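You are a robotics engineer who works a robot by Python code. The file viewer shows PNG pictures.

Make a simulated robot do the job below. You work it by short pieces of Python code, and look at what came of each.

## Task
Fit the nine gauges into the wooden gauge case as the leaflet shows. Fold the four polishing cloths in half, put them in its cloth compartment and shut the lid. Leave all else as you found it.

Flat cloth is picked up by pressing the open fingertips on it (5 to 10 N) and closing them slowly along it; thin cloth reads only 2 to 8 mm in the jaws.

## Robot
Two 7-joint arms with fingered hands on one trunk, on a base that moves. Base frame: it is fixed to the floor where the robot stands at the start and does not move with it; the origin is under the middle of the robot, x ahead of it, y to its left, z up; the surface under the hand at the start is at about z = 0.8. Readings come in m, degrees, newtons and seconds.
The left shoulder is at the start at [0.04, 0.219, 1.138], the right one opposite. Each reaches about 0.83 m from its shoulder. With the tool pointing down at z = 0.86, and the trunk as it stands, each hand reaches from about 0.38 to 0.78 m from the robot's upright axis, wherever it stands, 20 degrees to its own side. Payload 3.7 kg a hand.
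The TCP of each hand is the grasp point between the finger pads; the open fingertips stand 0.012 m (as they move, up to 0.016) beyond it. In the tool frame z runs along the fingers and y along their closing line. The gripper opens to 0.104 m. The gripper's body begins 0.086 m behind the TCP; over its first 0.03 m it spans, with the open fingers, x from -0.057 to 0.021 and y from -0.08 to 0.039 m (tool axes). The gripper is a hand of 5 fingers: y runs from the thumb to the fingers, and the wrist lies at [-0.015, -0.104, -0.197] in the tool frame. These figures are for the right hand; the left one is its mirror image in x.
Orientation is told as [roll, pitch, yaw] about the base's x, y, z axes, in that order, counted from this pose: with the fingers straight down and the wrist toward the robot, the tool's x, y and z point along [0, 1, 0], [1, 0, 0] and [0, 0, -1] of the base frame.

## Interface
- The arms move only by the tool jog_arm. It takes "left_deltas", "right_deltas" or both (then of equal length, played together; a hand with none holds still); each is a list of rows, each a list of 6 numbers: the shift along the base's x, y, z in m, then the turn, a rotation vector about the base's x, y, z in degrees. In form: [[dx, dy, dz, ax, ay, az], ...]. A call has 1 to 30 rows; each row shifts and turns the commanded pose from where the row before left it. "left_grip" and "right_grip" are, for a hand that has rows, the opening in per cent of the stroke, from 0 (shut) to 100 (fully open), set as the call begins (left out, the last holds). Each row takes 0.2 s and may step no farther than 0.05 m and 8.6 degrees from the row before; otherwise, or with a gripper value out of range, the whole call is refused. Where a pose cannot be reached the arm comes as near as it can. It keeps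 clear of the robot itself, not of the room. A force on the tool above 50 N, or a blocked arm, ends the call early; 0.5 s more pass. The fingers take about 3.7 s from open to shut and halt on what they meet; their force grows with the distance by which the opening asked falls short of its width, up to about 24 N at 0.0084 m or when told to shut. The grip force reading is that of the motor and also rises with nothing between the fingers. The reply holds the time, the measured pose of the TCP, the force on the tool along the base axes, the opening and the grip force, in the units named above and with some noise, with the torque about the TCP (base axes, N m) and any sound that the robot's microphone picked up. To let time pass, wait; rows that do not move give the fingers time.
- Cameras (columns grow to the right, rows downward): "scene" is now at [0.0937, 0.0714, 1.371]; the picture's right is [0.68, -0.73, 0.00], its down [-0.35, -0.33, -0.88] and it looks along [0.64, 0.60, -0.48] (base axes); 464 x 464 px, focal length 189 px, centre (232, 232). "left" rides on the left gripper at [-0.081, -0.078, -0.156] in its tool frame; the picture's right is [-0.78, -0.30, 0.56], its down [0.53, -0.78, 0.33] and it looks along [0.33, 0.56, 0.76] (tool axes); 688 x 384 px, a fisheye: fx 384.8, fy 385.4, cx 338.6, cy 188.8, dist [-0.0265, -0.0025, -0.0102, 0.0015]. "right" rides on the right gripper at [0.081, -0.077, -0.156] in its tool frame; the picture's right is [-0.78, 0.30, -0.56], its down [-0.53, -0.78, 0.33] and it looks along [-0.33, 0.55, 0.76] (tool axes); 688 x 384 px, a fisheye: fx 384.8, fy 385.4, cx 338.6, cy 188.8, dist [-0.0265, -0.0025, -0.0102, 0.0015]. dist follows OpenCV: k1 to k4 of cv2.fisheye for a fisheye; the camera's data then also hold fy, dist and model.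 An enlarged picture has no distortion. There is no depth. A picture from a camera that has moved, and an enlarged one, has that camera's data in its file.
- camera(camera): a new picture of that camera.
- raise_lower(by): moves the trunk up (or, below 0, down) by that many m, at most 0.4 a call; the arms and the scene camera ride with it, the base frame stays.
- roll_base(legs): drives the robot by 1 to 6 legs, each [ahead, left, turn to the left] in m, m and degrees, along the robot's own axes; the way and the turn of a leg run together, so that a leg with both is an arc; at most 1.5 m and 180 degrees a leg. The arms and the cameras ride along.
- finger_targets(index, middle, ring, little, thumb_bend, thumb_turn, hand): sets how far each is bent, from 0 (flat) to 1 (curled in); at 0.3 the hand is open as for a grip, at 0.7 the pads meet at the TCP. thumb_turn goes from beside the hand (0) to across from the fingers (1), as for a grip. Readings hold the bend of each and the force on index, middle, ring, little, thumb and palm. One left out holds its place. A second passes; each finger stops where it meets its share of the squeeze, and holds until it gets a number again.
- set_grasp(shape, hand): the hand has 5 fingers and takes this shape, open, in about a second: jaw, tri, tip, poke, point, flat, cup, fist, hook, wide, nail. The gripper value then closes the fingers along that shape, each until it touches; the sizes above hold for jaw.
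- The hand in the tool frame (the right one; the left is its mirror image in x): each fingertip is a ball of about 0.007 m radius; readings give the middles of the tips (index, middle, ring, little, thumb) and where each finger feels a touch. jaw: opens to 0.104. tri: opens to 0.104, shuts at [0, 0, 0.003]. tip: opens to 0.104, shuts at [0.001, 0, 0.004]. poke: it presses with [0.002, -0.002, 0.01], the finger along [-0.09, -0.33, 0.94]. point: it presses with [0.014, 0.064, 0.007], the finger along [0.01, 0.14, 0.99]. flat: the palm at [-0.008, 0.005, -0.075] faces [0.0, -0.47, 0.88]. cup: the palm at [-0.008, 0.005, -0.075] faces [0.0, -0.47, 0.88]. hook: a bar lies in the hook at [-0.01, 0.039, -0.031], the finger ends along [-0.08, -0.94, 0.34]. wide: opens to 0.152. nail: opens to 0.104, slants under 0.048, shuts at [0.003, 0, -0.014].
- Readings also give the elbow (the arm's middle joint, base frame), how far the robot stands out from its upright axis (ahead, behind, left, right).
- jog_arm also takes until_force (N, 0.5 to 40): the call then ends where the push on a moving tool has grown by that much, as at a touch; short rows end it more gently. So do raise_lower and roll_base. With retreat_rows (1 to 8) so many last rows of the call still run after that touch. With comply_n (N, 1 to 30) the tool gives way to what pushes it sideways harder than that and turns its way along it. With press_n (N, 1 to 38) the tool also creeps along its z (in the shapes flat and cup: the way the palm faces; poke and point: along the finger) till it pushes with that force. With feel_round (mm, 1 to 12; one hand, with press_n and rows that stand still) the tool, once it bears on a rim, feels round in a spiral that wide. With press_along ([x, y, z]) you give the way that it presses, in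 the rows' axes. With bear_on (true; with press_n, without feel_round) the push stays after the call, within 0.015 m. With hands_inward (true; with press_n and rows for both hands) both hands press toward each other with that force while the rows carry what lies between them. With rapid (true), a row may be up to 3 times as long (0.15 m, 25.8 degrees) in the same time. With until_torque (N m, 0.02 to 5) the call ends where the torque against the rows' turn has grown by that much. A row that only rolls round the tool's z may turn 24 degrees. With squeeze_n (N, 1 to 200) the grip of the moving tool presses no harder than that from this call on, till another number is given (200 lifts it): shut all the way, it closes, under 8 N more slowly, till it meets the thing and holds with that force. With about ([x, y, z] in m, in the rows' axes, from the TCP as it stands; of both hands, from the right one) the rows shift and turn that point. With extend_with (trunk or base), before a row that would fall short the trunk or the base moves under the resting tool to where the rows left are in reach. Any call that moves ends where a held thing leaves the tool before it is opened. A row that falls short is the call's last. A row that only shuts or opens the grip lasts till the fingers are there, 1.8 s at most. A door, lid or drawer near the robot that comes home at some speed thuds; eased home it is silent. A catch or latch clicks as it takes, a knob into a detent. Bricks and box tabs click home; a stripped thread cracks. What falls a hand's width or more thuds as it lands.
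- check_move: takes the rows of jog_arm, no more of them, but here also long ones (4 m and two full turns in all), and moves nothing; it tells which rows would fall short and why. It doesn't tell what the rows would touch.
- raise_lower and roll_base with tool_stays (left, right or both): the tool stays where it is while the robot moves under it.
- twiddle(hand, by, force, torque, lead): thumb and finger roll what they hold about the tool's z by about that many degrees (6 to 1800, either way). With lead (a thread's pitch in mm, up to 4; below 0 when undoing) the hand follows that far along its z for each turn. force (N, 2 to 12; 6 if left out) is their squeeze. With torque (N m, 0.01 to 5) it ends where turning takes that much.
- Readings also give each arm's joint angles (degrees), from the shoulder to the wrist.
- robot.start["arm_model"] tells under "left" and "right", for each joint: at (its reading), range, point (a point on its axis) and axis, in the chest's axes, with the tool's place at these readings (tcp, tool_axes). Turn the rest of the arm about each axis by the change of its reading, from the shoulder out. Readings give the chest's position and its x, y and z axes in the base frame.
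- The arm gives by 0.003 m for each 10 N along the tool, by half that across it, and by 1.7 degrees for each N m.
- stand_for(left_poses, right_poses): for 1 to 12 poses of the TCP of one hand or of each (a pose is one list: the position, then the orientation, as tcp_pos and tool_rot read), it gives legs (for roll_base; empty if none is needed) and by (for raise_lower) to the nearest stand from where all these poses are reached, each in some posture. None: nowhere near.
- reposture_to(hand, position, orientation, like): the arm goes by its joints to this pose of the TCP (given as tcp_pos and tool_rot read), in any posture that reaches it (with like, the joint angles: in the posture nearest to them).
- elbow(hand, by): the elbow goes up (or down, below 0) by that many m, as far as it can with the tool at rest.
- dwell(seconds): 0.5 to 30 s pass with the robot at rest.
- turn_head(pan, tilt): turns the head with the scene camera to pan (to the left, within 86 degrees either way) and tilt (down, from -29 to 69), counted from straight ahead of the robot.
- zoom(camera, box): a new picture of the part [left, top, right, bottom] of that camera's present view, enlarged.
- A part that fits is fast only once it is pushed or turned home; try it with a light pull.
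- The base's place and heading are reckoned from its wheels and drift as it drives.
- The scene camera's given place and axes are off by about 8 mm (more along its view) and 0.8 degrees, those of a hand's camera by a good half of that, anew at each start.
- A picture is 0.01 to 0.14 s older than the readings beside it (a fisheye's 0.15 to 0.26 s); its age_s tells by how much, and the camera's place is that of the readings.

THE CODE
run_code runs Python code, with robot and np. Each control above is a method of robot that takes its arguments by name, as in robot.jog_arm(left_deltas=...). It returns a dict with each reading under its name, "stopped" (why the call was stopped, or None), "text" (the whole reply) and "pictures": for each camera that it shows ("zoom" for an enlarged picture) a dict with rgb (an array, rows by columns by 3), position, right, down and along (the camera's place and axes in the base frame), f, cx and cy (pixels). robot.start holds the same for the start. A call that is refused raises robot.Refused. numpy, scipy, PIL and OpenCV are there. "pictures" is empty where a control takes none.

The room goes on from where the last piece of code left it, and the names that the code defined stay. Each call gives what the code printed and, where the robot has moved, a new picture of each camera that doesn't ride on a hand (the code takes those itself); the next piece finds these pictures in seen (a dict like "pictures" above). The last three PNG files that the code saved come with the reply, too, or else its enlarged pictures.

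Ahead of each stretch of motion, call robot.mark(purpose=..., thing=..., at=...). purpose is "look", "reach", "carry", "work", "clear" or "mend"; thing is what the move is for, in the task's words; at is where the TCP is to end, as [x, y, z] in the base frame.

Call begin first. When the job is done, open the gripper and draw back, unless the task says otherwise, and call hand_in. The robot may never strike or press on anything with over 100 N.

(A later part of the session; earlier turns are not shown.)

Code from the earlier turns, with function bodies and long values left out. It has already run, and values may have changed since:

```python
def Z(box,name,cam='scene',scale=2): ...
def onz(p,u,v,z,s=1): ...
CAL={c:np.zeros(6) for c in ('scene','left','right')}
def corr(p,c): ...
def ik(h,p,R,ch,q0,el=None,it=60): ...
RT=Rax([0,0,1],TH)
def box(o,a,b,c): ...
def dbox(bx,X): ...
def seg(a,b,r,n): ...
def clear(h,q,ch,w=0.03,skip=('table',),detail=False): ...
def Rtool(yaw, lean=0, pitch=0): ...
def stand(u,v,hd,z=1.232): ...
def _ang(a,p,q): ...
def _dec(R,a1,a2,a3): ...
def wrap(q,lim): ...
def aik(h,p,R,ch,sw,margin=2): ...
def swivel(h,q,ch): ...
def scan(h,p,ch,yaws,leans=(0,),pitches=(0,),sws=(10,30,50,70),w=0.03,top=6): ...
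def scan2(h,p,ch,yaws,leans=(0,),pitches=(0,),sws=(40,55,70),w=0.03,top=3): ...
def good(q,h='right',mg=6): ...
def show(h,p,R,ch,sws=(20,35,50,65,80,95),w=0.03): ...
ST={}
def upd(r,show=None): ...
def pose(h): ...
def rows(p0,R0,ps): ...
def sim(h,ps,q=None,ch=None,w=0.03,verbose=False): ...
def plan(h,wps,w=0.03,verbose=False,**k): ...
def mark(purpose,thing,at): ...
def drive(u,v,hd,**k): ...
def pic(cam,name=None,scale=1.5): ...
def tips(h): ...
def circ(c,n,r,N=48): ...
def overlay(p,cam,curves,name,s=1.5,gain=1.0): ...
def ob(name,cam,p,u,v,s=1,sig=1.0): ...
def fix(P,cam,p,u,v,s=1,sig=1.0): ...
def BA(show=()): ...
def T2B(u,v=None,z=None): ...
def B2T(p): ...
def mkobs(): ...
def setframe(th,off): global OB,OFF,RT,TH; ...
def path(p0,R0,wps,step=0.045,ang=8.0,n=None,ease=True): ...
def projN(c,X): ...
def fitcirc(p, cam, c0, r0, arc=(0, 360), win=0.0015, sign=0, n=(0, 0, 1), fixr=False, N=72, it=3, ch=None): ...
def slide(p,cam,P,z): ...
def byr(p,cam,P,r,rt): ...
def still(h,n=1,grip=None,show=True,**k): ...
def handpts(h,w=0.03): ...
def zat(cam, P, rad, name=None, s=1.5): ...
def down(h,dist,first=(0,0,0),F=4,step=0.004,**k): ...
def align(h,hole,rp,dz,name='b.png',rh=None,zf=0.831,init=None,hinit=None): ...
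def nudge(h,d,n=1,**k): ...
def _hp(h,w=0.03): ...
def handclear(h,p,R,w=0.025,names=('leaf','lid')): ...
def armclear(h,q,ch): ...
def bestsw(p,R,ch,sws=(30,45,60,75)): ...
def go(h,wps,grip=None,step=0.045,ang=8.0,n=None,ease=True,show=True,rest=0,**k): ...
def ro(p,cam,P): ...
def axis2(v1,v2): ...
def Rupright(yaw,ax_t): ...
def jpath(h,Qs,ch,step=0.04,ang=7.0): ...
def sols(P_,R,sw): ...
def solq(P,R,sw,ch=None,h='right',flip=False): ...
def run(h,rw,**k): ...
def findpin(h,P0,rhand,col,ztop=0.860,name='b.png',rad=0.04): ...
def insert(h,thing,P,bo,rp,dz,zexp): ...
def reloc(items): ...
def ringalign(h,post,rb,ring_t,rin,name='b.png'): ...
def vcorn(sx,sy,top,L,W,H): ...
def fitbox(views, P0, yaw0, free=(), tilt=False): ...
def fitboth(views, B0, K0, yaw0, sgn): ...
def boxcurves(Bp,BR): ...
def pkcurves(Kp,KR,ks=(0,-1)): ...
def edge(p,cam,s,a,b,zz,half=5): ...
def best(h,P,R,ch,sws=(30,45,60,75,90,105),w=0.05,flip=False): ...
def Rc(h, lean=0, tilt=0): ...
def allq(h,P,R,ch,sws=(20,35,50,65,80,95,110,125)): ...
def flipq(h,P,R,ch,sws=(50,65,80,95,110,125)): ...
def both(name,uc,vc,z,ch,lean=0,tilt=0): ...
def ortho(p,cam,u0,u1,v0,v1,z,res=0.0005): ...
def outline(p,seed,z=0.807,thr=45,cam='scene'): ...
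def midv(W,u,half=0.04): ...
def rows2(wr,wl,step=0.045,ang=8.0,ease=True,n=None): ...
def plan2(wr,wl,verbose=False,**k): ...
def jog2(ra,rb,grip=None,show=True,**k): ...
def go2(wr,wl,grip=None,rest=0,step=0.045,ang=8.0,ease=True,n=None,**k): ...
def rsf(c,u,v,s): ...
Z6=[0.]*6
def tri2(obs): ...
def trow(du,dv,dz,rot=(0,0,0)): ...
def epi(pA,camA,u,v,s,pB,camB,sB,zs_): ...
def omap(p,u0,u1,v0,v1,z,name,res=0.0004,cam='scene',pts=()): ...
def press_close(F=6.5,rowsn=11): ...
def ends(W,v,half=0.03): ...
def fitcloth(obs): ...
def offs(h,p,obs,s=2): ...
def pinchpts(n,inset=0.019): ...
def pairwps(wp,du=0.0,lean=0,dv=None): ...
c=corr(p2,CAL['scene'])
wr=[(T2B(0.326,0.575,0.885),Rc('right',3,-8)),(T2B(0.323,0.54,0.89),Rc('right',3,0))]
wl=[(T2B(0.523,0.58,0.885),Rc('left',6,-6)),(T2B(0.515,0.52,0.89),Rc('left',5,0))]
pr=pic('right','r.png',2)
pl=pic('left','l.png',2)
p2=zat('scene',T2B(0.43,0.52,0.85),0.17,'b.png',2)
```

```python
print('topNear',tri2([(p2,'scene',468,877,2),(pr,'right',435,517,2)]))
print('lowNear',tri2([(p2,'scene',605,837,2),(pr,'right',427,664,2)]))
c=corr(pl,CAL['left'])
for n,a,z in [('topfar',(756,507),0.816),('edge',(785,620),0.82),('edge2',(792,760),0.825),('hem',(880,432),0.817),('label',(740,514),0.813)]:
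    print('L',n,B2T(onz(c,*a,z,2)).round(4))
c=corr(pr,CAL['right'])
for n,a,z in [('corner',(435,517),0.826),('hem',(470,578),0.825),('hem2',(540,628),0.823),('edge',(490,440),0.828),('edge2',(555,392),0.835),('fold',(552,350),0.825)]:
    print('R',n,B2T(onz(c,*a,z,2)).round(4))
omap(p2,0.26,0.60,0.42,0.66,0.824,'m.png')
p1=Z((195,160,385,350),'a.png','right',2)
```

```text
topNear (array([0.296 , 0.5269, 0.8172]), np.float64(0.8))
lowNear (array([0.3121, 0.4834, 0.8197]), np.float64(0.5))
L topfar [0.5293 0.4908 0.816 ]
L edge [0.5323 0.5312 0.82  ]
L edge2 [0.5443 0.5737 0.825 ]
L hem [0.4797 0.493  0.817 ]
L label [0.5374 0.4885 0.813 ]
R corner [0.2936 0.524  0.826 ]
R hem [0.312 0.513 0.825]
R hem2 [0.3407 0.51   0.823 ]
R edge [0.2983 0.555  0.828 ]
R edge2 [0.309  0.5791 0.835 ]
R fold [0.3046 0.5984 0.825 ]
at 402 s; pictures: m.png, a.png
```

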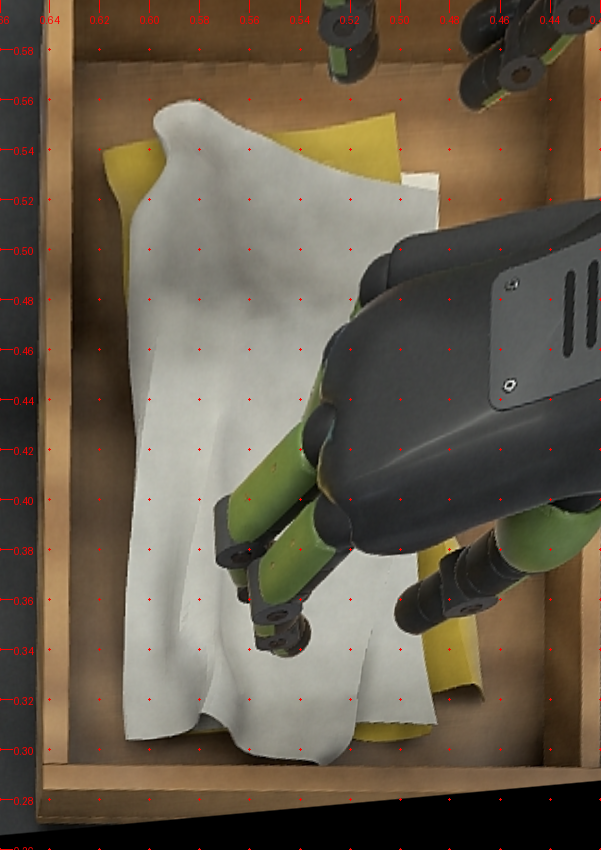

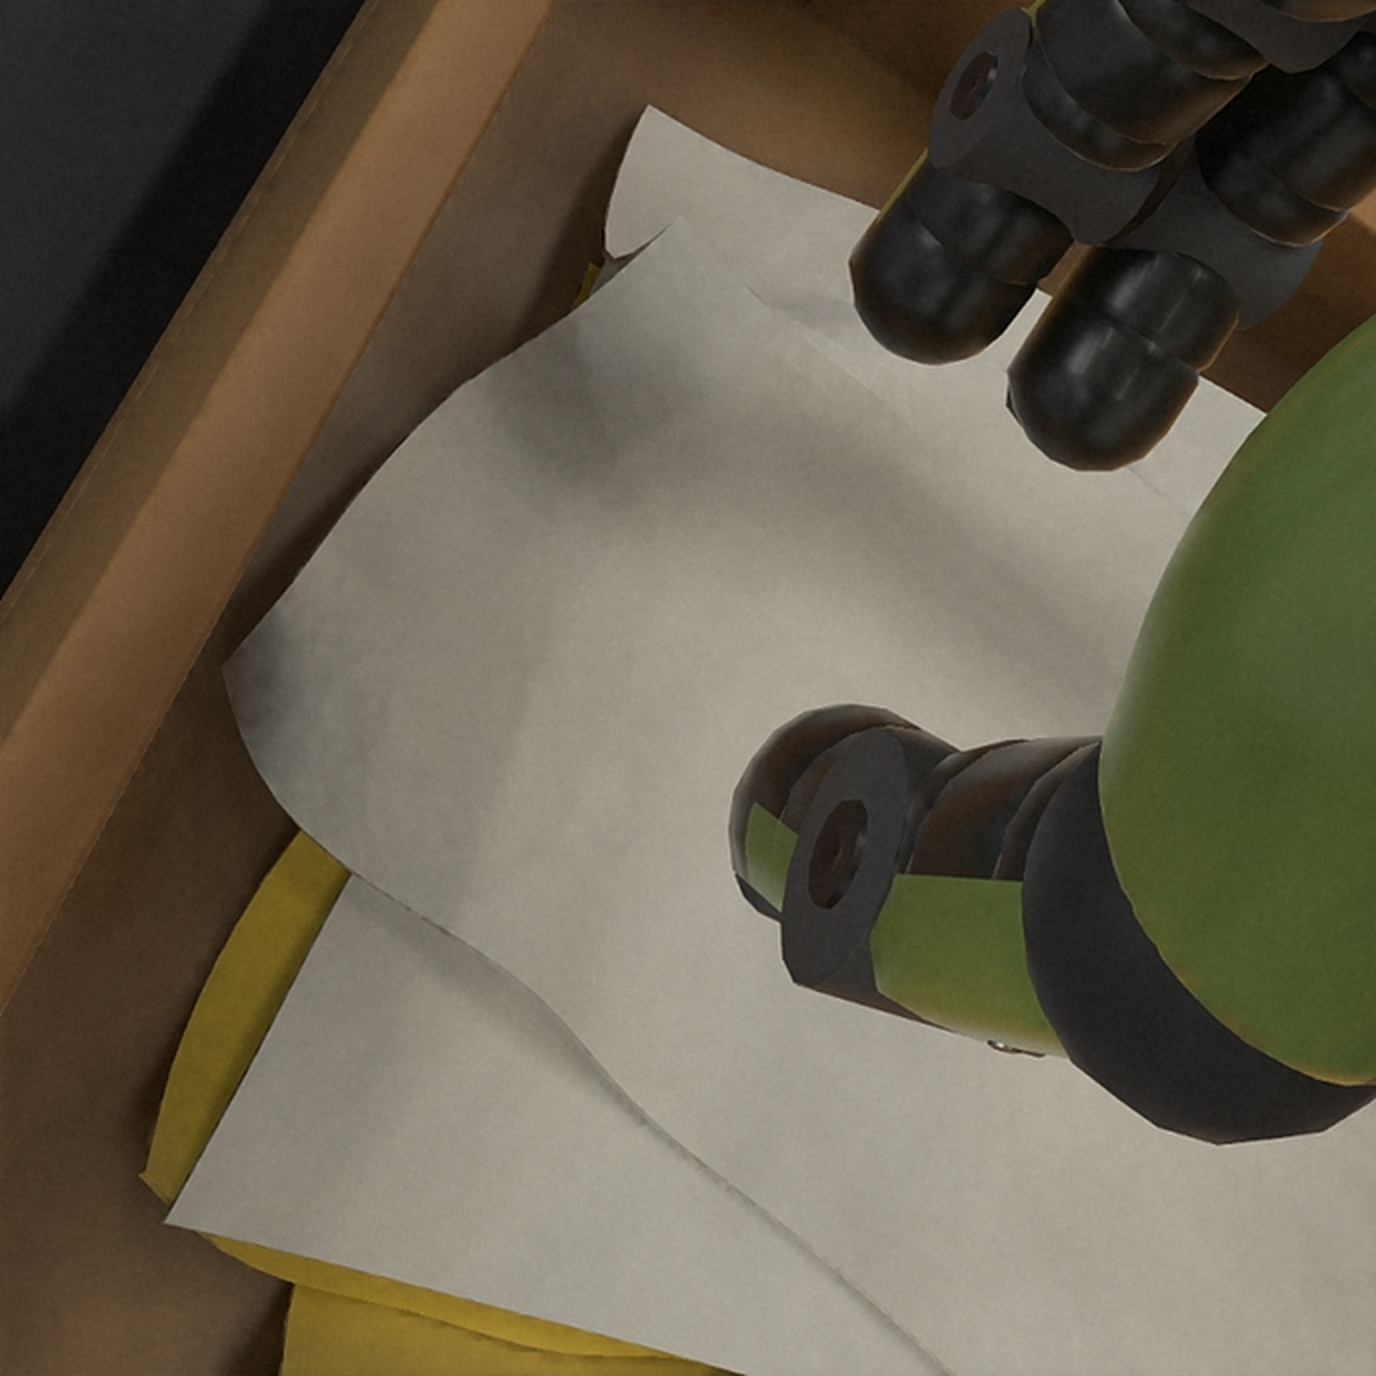

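```python
mark('mend','white polishing cloth',T2B(0.313,0.541,0.826))
wr=[(T2B(0.314,0.541,0.852),Rc('right',2,0)),(T2B(0.313,0.541,0.829),Rc('right',2,0))]
wl=[(T2B(0.511,0.518,0.85),Rc('left',4,0)),(T2B(0.511,0.518,0.823),Rc('left',4,0))]
go2(wr,wl,step=0.02,ang=5)
for i in range(3):
    r=jog2([Z6]*(4 if i==0 else 2),[Z6]*(4 if i==0 else 2),press_n=7,show=False)
    if min(ST['left_wrist_force'][2]-1.7,ST['right_wrist_force'][2])>3.8: break
upd(r,'rl');print(r.get('right_touch'),r.get('left_touch'))
print([B2T(t).round(4).tolist() for t in tips('right')[[0,1,4]]],[B2T(t).round(4).tolist() for t in tips('left')[[0,1,4]]])
pr=pic('right','r.png',2)
pl=pic('left','l.png',2)
```

```text
right T [0.3142 0.5414 0.8295] rot [-2.1, 0.2, 99.4] F [-0.1, -0.1, 0.3] w 0.029 gf 0.0 ff [0.0, 0.1, 0.0, 0.0, 0.1, 0.0] q [71.8, 39.4, -85.8, 115.4, 94.7, -58.1, -39.7] sw 97
left T [0.5109 0.5181 0.8222] rot [4.3, 0.1, -80.5] F [-0.4, -0.5, 1.7] w 0.0281 gf 0.0 ff [0.1, 0.1, 0.0, 0.0, 0.0, 0.0] q [59.3, 22.2, -60.6, 84.1, 69.0, -65.7, -22.8] sw 120
>> None ["left joints allow a turn about the tool's z of: [80.0, -110.0]", "right joints allow a turn about the tool's z of: [110.0, -170.0]"]
>> None ["left joints allow a turn about the tool's z of: [80.0, -120.0]", "right joints allow a turn about the tool's z of: [110.0, -170.0]"]
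>> None ["left joints allow a turn about the tool's z of: [80.0, -120.0]", "right joints allow a turn about the tool's z of: [110.0, -170.0]"]
right T [0.3141 0.542  0.823 ] rot [-1.9, -0.1, 99.5] F [-0.9, -1.5, 7.6] w 0.0271 gf 0.1 ff [0.0, 0.1, 0.1, 0.0, 0.0, 0.0] q [70.8, 39.3, -86.0, 114.6, 94.6, -57.7, -40.8] sw 97
left T [0.5112 0.5173 0.8188] rot [4.4, -0.2, -80.5] F [1.3, -0.1, 7.1] w 0.0277 gf 0.0 ff [0.0, 0.0, 0.0, 0.0, 0.1, 0.1] q [58.8, 22.1, -60.5, 83.6, 68.9, -65.0, -23.4] sw 121
>> None ["left joints allow a turn about the tool's z of: [80.0, -120.0]", "right joints allow a turn about the tool's z of: [110.0, -170.0]"]
None None
[[0.3064, 0.5621, 0.8189], [0.3231, 0.5626, 0.8196], [0.314, 0.5201, 0.8201]] [[0.5026, 0.4973, 0.8143], [0.5209, 0.4968, 0.8156], [0.5114, 0.54, 0.8152]]
at 406 s; pictures: scene, r.png, l.png
```

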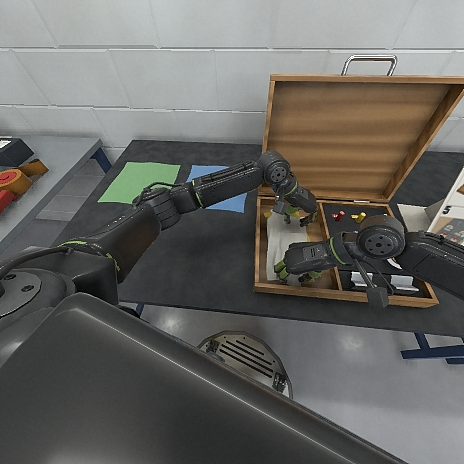

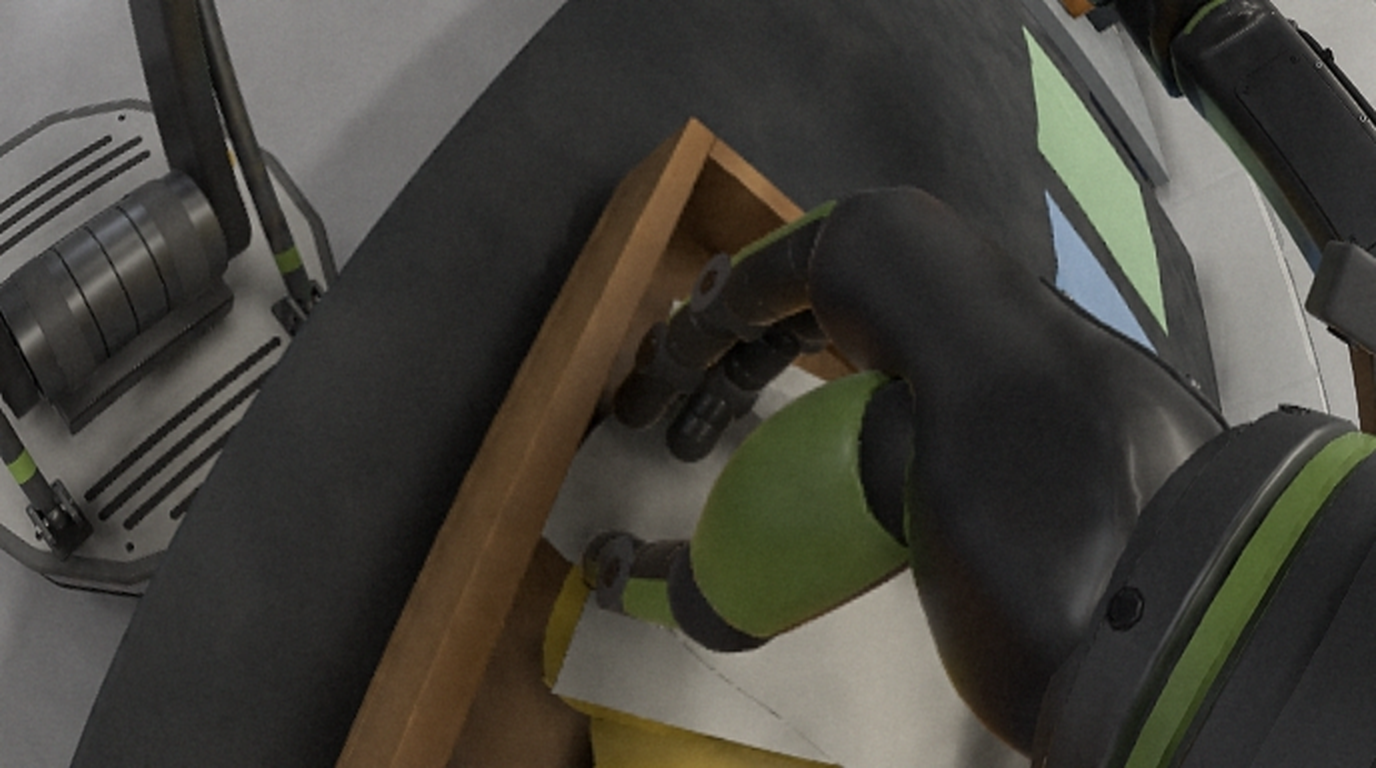

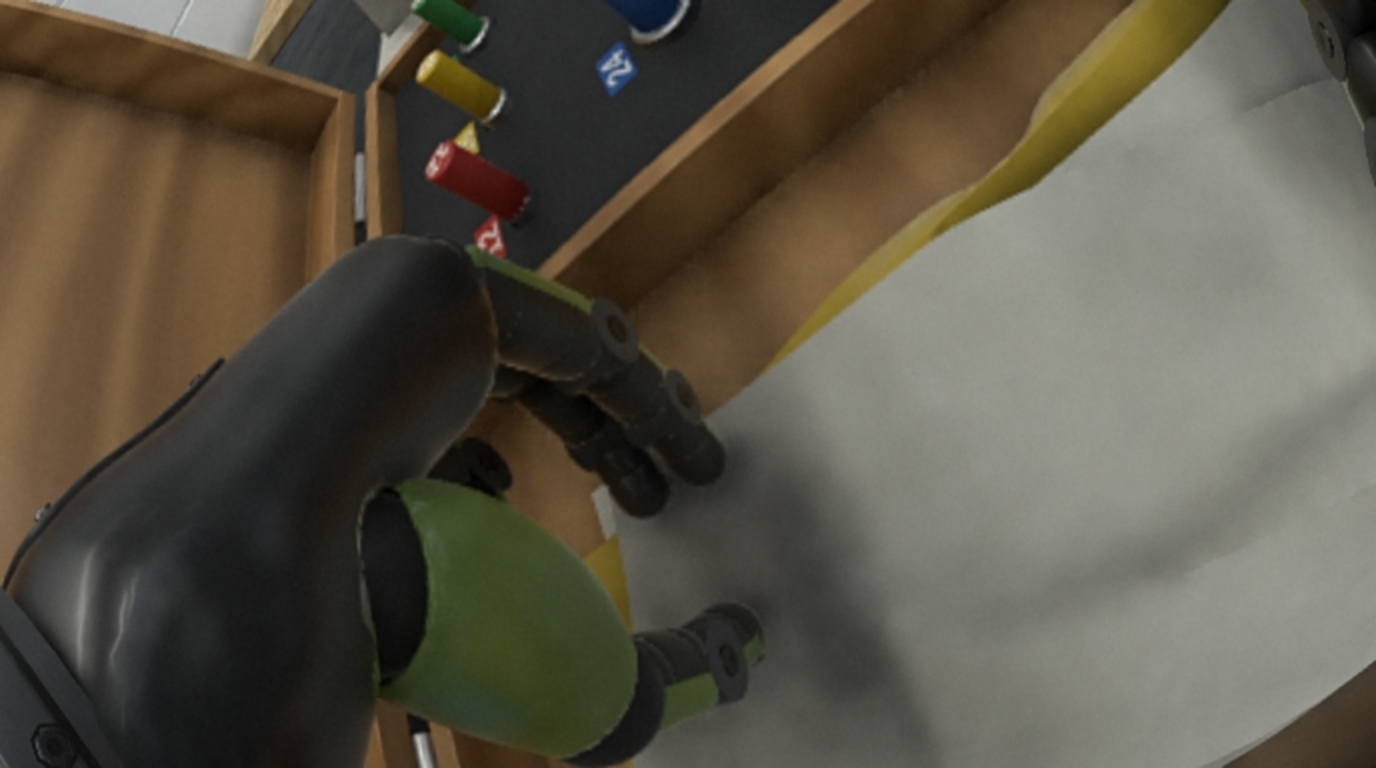

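```python
mark('mend','white polishing cloth',T2B(0.314,0.528,0.823))
rw=[trow(0,-0.0028,0)]*5+[Z6]*4
r=jog2(rw,rw,grip=0,press_n=7)
print(np.array(ST['right_fingertips'])[[0,1,4]].tolist(),np.array(ST['left_fingertips'])[[0,1,4]].tolist())
pr=pic('right','r.png',2)
pl=pic('left','l.png',2)
```

```text
right T [0.3157 0.5286 0.8242] rot [-2.1, -0.1, 99.4] F [0.2, 1.7, 7.3] w 0.0 gf 20.2 ff [0.1, 0.1, 0.0, 0.0, 0.1, 0.0] q [70.6, 41.3, -85.2, 114.4, 96.2, -58.3, -43.3] sw 97
left T [0.5124 0.5036 0.8173] rot [4.3, 0.0, -80.5] F [1.1, 0.0, 5.8] w 0.0 gf 23.7 ff [0.0, 0.0, 0.0, 0.0, 0.0, 0.0] q [59.6, 19.6, -61.0, 80.9, 68.3, -65.0, -23.4] sw 121
>> None ["left joints allow a turn about the tool's z of: [70.0, -110.0]", "right joints allow a turn about the tool's z of: [170.0, -160.0]"]
[[0.0109, 0.0011, 0.0041], [-0.0071, 0.0055, 0.005], [-0.0006, -0.0044, 0.0044]] [[-0.0098, -0.0011, 0.003], [0.0088, -0.0021, 0.0044], [-0.0005, 0.0008, 0.0028]]
at 409 s; pictures: scene, r.png, l.png
```

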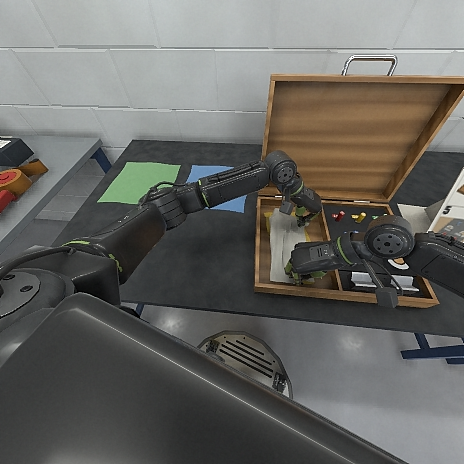

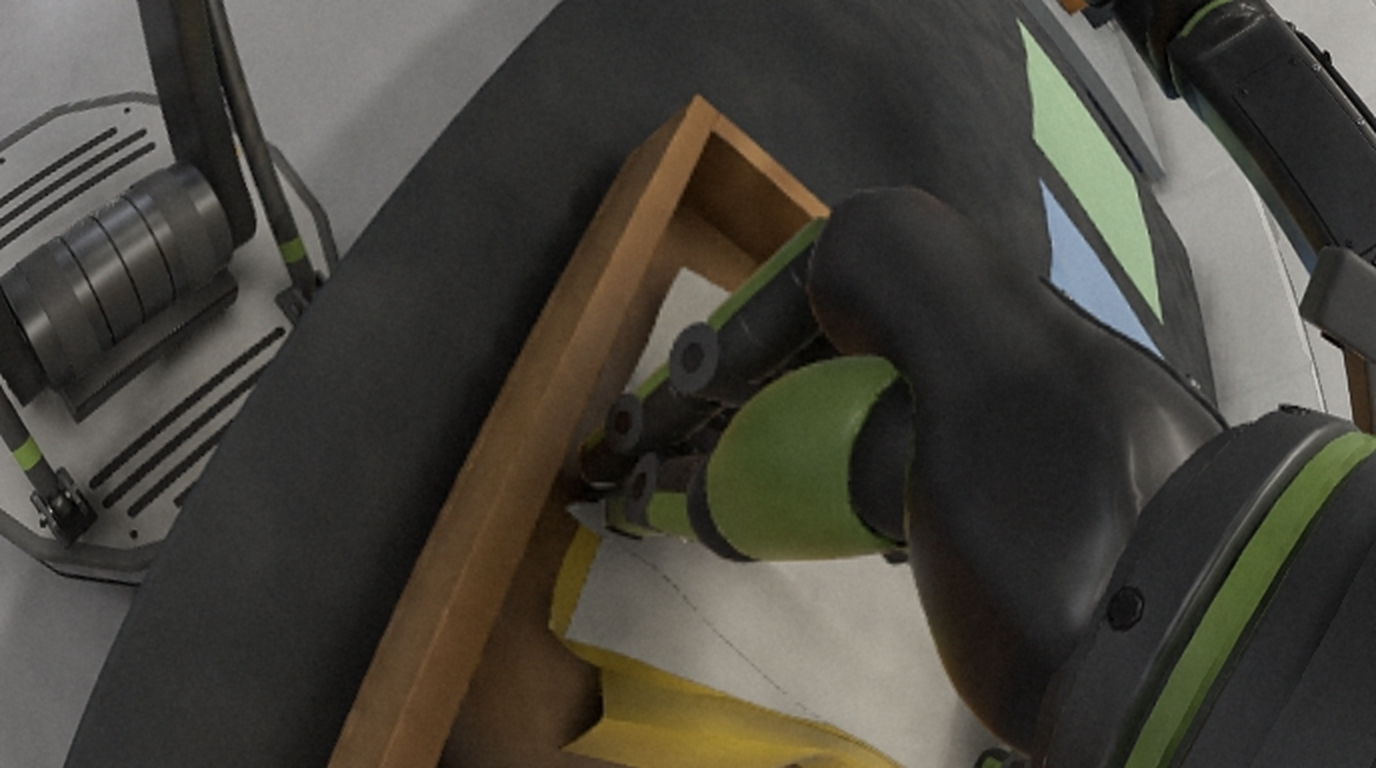

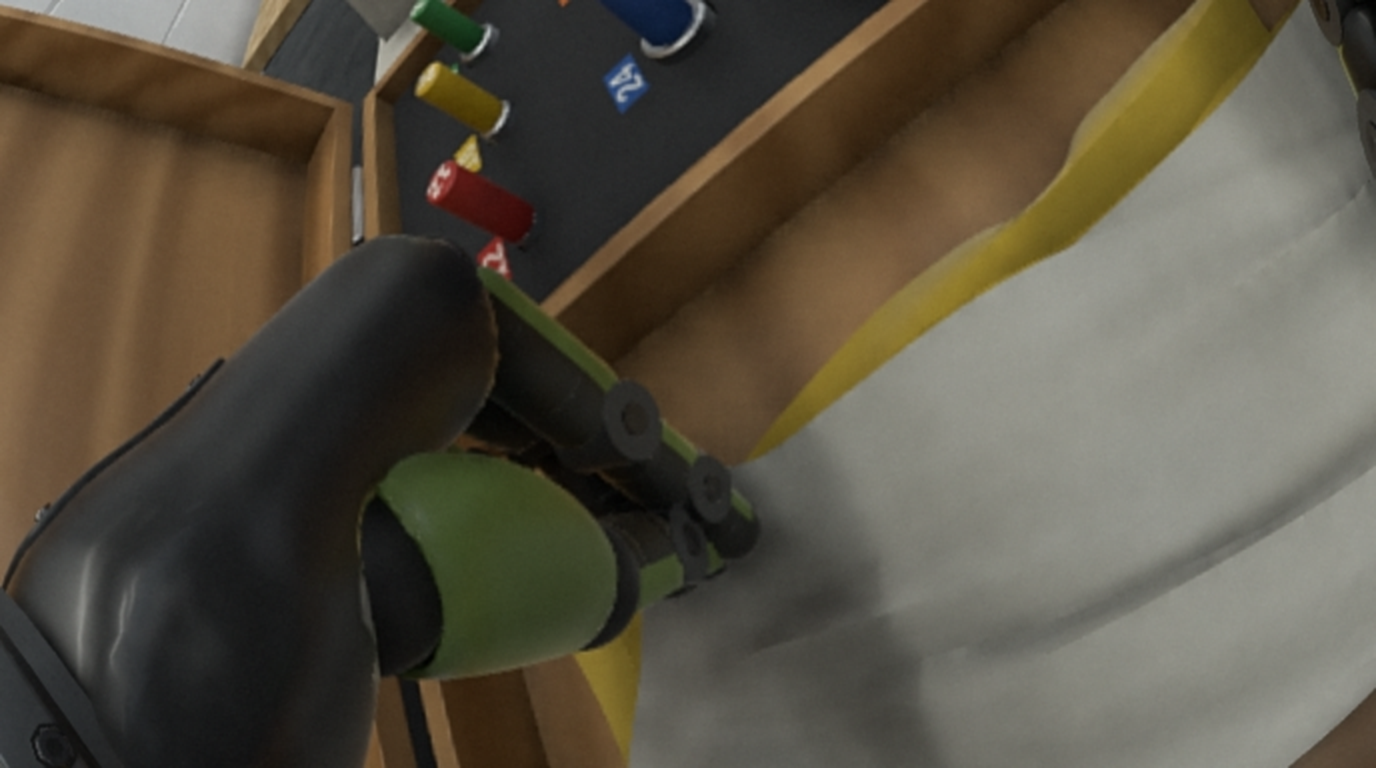

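```python
mark('mend','white polishing cloth',T2B(0.318,0.53,0.865))
rr=[trow(0,0,0.008),trow(0.001,0,0.014),trow(0.001,0,0.014),trow(0,0,0.006),Z6]
rl=[trow(0,0,0.008),trow(0,0.002,0.016),trow(0,0.002,0.016),trow(0,0,0.006),Z6]
r=jog2(rr,rl)
print(np.array(ST['right_fingertips'])[[0,1,4]].tolist(),np.array(ST['left_fingertips'])[[0,1,4]].tolist())
pr=pic('right','r.png',2)
pl=pic('left','l.png',2)
p2=zat('scene',T2B(0.43,0.52,0.85),0.17,'b.png',2)
```

```text
right T [0.3162 0.5275 0.8632] rot [-1.8, 0.1, 99.5] F [0.1, -0.4, 0.3] w 0.0 gf 20.1 ff [0.1, 0.0, 0.0, 0.0, 0.0, 0.1] q [74.4, 41.4, -82.2, 116.0, 99.8, -62.2, -40.5] sw 98
left T [0.5117 0.5084 0.8612] rot [4.3, 0.1, -80.6] F [0.1, -0.5, 1.5] w 0.0 gf 24.0 ff [0.1, 0.1, 0.1, 0.0, 0.0, 0.0] q [63.0, 20.7, -59.1, 84.2, 70.2, -69.7, -20.7] sw 121
>> None ["left joints allow a turn about the tool's z of: [80.0, -110.0]", "right joints allow a turn about the tool's z of: [170.0, -160.0]"]
[[0.0109, 0.0011, 0.0041], [-0.0071, 0.0055, 0.005], [-0.0006, -0.0044, 0.0044]] [[-0.0062, 0.0041, 0.0047], [0.01, -0.0001, 0.0024], [0.0014, 0.0018, 0.0008]]
at 412 s; pictures: scene, r.png, l.png, b.png
```

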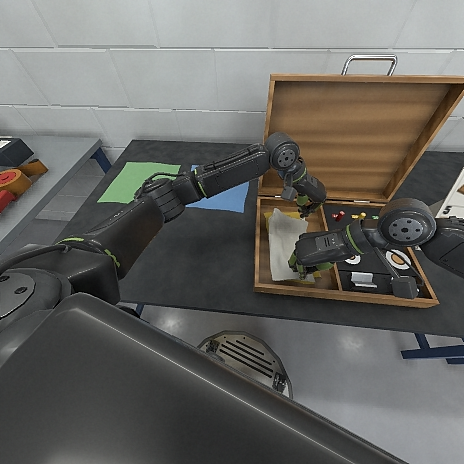

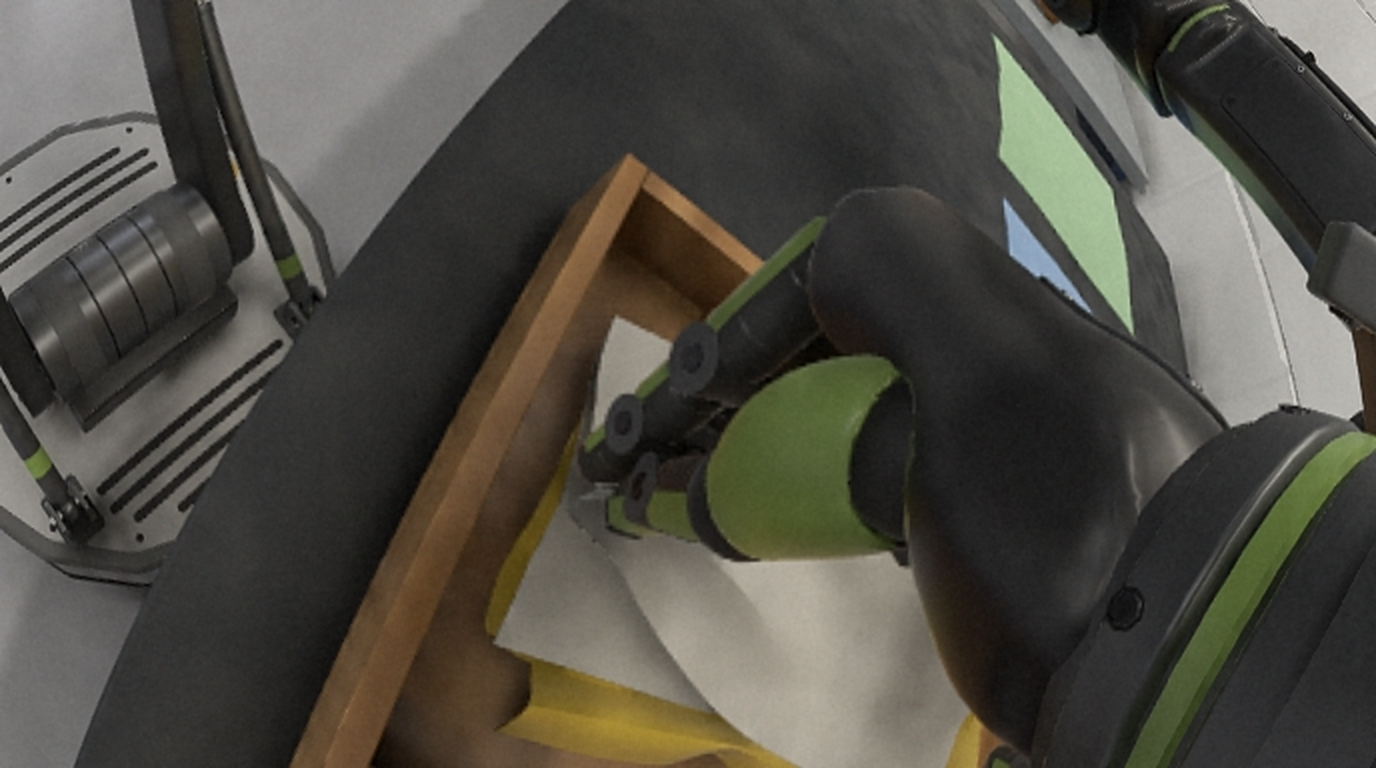

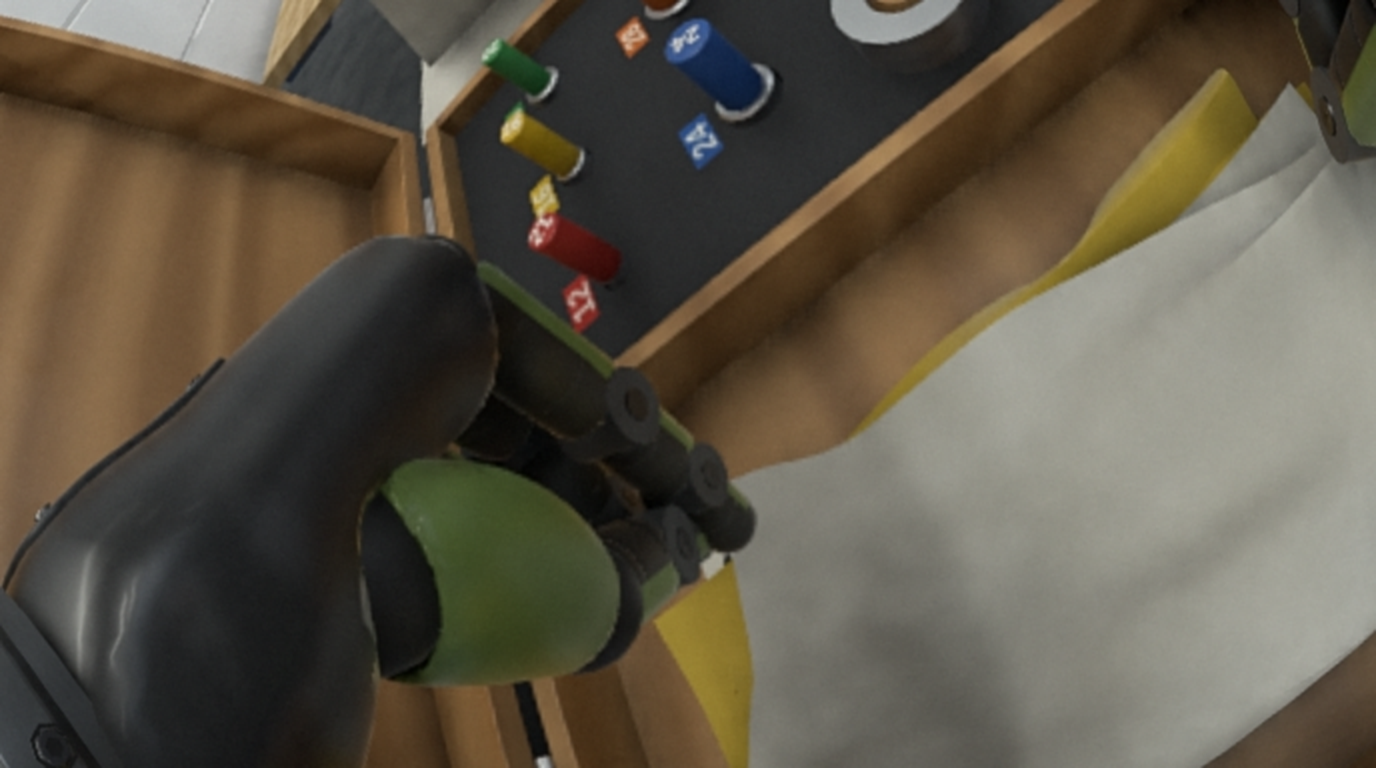

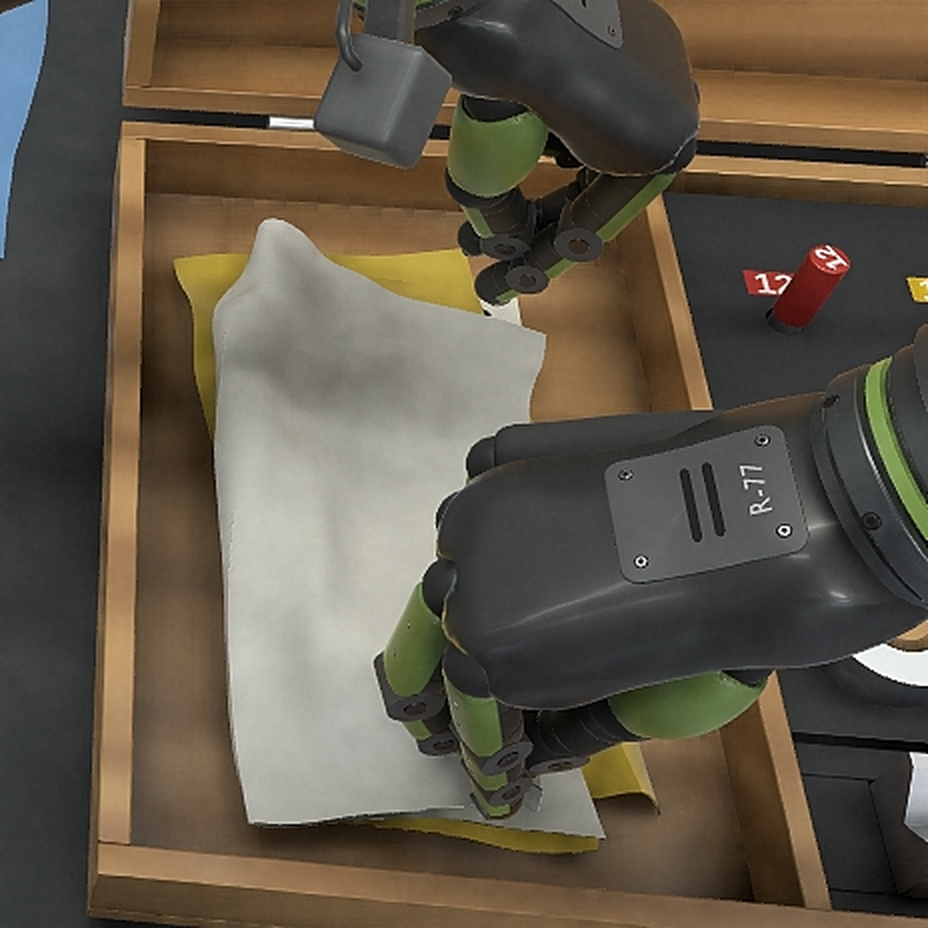

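```python
c=corr(pl,CAL['left'])
for n,a,z in [('hem',(740,476),0.816),('hem2',(850,438),0.817),('edge',(735,570),0.818),('edge2',(752,660),0.822)]:
    print('L',n,B2T(onz(c,*a,z,2)).round(4))
print('scene corner',B2T(onz(corr(p2,CAL['scene']),545,335,0.816,2)).round(4))
```

```text
L hem [0.5127 0.4821 0.816 ]
L hem2 [0.4772 0.4919 0.817 ]
L edge [0.5243 0.5076 0.818 ]
L edge2 [0.527  0.5347 0.822 ]
scene corner [0.5189 0.4727 0.816 ]
at 412 s; pictures: none, as the robot has not moved
```

```python
mark('mend','white polishing cloth',T2B(0.504,0.519,0.82))
Rl=Rc('left',4,4)
go('left',[(T2B(0.506,0.517,0.85),Rl),(T2B(0.504,0.519,0.825),Rl)],grip=32,step=0.009,ang=5)
t0=RT.T@np.array(ST['left_torque']);f0=np.array(ST['left_wrist_force'])
for i in range(3):
    r=still('left',4 if i==0 else 2,press_n=8.5,show=False)
    if ST['left_wrist_force'][2]>6.5: break
upd(r,'l')
print('dT',RT.T@np.array(ST['left_torque'])-t0,'dF',np.array(ST['left_wrist_force'])-f0,[B2T(t).round(4).tolist() for t in tips('left')[[0,1,4]]])
pl=pic('left','l.png',2)
```

```text
left T [0.5039 0.5184 0.8247] rot [3.7, 4.0, -80.6] F [0.3, -0.5, 1.5] w 0.0139 gf 0.1 ff [0.0, 0.0, 0.0, 0.0, 0.0, 0.0] q [60.9, 20.6, -61.6, 83.7, 68.0, -69.9, -20.5] sw 120
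>> None ["left joints allow a turn about the tool's z of: [70.0, -90.0]"]
>> None ["left joints allow a turn about the tool's z of: [70.0, -90.0]"]
>> None ["left joints allow a turn about the tool's z of: [70.0, -90.0]"]
>> None ["left joints allow a turn about the tool's z of: [70.0, -90.0]"]
left T [0.5049 0.5154 0.8191] rot [3.7, 3.3, -80.6] F [0.8, -4.1, 7.3] w 0.029 gf 0.1 ff [0.0, 0.0, 0.0, 0.1, 0.0, 0.0] q [60.1, 20.5, -61.4, 83.0, 67.9, -68.7, -21.3] sw 120
>> None ["left joints allow a turn about the tool's z of: [70.0, -90.0]"]
dT [-0.1644 -0.0129  0.05  ] dF [ 0.5 -3.6  5.8] [[0.4969, 0.4862, 0.814], [0.514, 0.5033, 0.8187], [0.5028, 0.5133, 0.8224]]
at 419 s; pictures: scene, l.png
```

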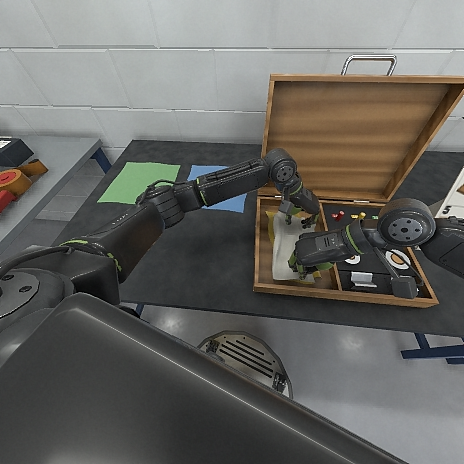

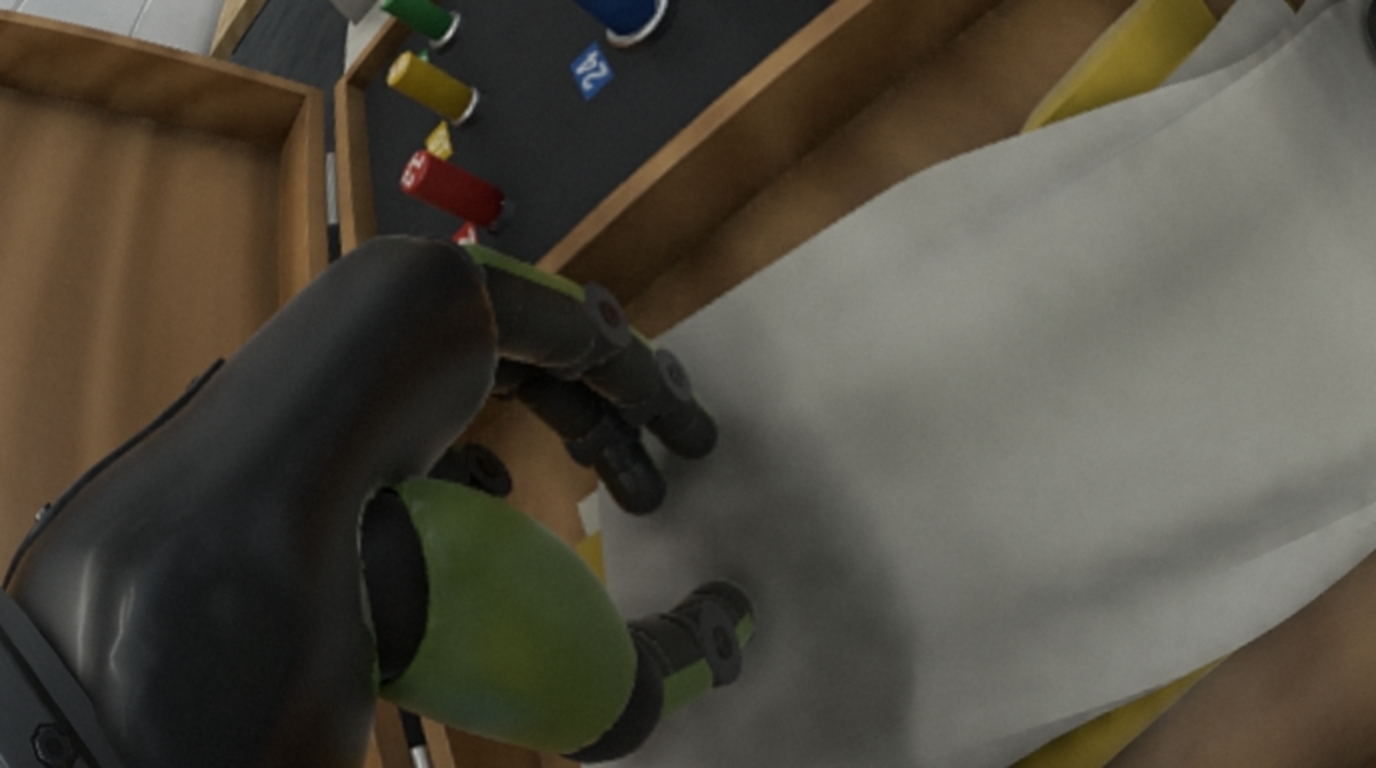

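```python
print(r['text'])
pl=pic('left','l.png',2)
p2=zat('scene',T2B(0.51,0.51,0.83),0.07,'b.png',2)
```

```text
time_s: 418.2
left_tcp_pos: [0.4325, 0.6099, 0.8191]
left_tool_rot: [3.7, 3.3, -80.6]
left_wrist_force: [0.8, -4.1, 7.3]
left_mean force: [-0.18, 1.05, 9.64]
left_torque: [0.07, 0.01, 0.09]
left_width: 0.029
left_grasp_force: 0.1
left_shape: tri
left_bend: [0.53, 0.68, 0.97, 0.98, 0.84, 1.0]
left_finger forces: [0.0, 0.0, 0.0, 0.1, 0.0, 0.0]
left_fingertips: [[-0.0081, 0.0294, 0.0029], [0.0091, 0.012, 0.0003], [0.025, -0.0068, -0.0582], [0.0353, -0.008, -0.0647], [-0.0019, 0.0019, -0.0035]]
left_joint angles: [60.1, 20.5, -61.4, 83.0, 67.9, -68.7, -21.3]
left_elbow: [0.2641, 0.9491, 0.9751]
right_tcp_pos: [0.2446, 0.5897, 0.8621]
right_tool_rot: [-1.7, 0.1, 99.4]
right_wrist_force: [0.0, -0.2, 0.3]
right_mean force: [1.25, -0.45, -0.01]
right_torque: [0.01, -0.03, 0.0]
right_width: 0.0
right_grasp_force: 19.8
right_shape: tri
right_bend: [0.7, 0.7, 1.0, 1.0, 0.7, 1.0]
right_finger forces: [0.0, 0.0, 0.0, 0.1, 0.1, 0.0]
right_fingertips: [[0.0109, 0.0011, 0.0041], [-0.0071, 0.0055, 0.005], [-0.0247, -0.004, -0.0656], [-0.0365, -0.0055, -0.0704], [-0.0006, -0.0044, 0.0044]]
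right_joint angles: [74.3, 41.3, -82.2, 115.9, 99.7, -62.2, -40.6]
right_elbow: [0.124, 0.2352, 1.0517]
left joints allow a turn about the tool's z of: [70.0, -90.0]
trunk travel left (down, up): [-0.354, 0.117]
robot x, y, heading: [-0.0887, 0.6859, -9.5]
stands out: [0.59, 0.37, 0.39, 0.48]
chest position: [-0.0871, 0.6862, 1.1168]
chest axes: [[0.9873, -0.1587, -0.0022], [0.1587, 0.9873, 0.0011], [0.002, -0.0015, 1.0]]
head pan, tilt: [23.9, 55.1]
at 419 s; pictures: l.png, b.png
```

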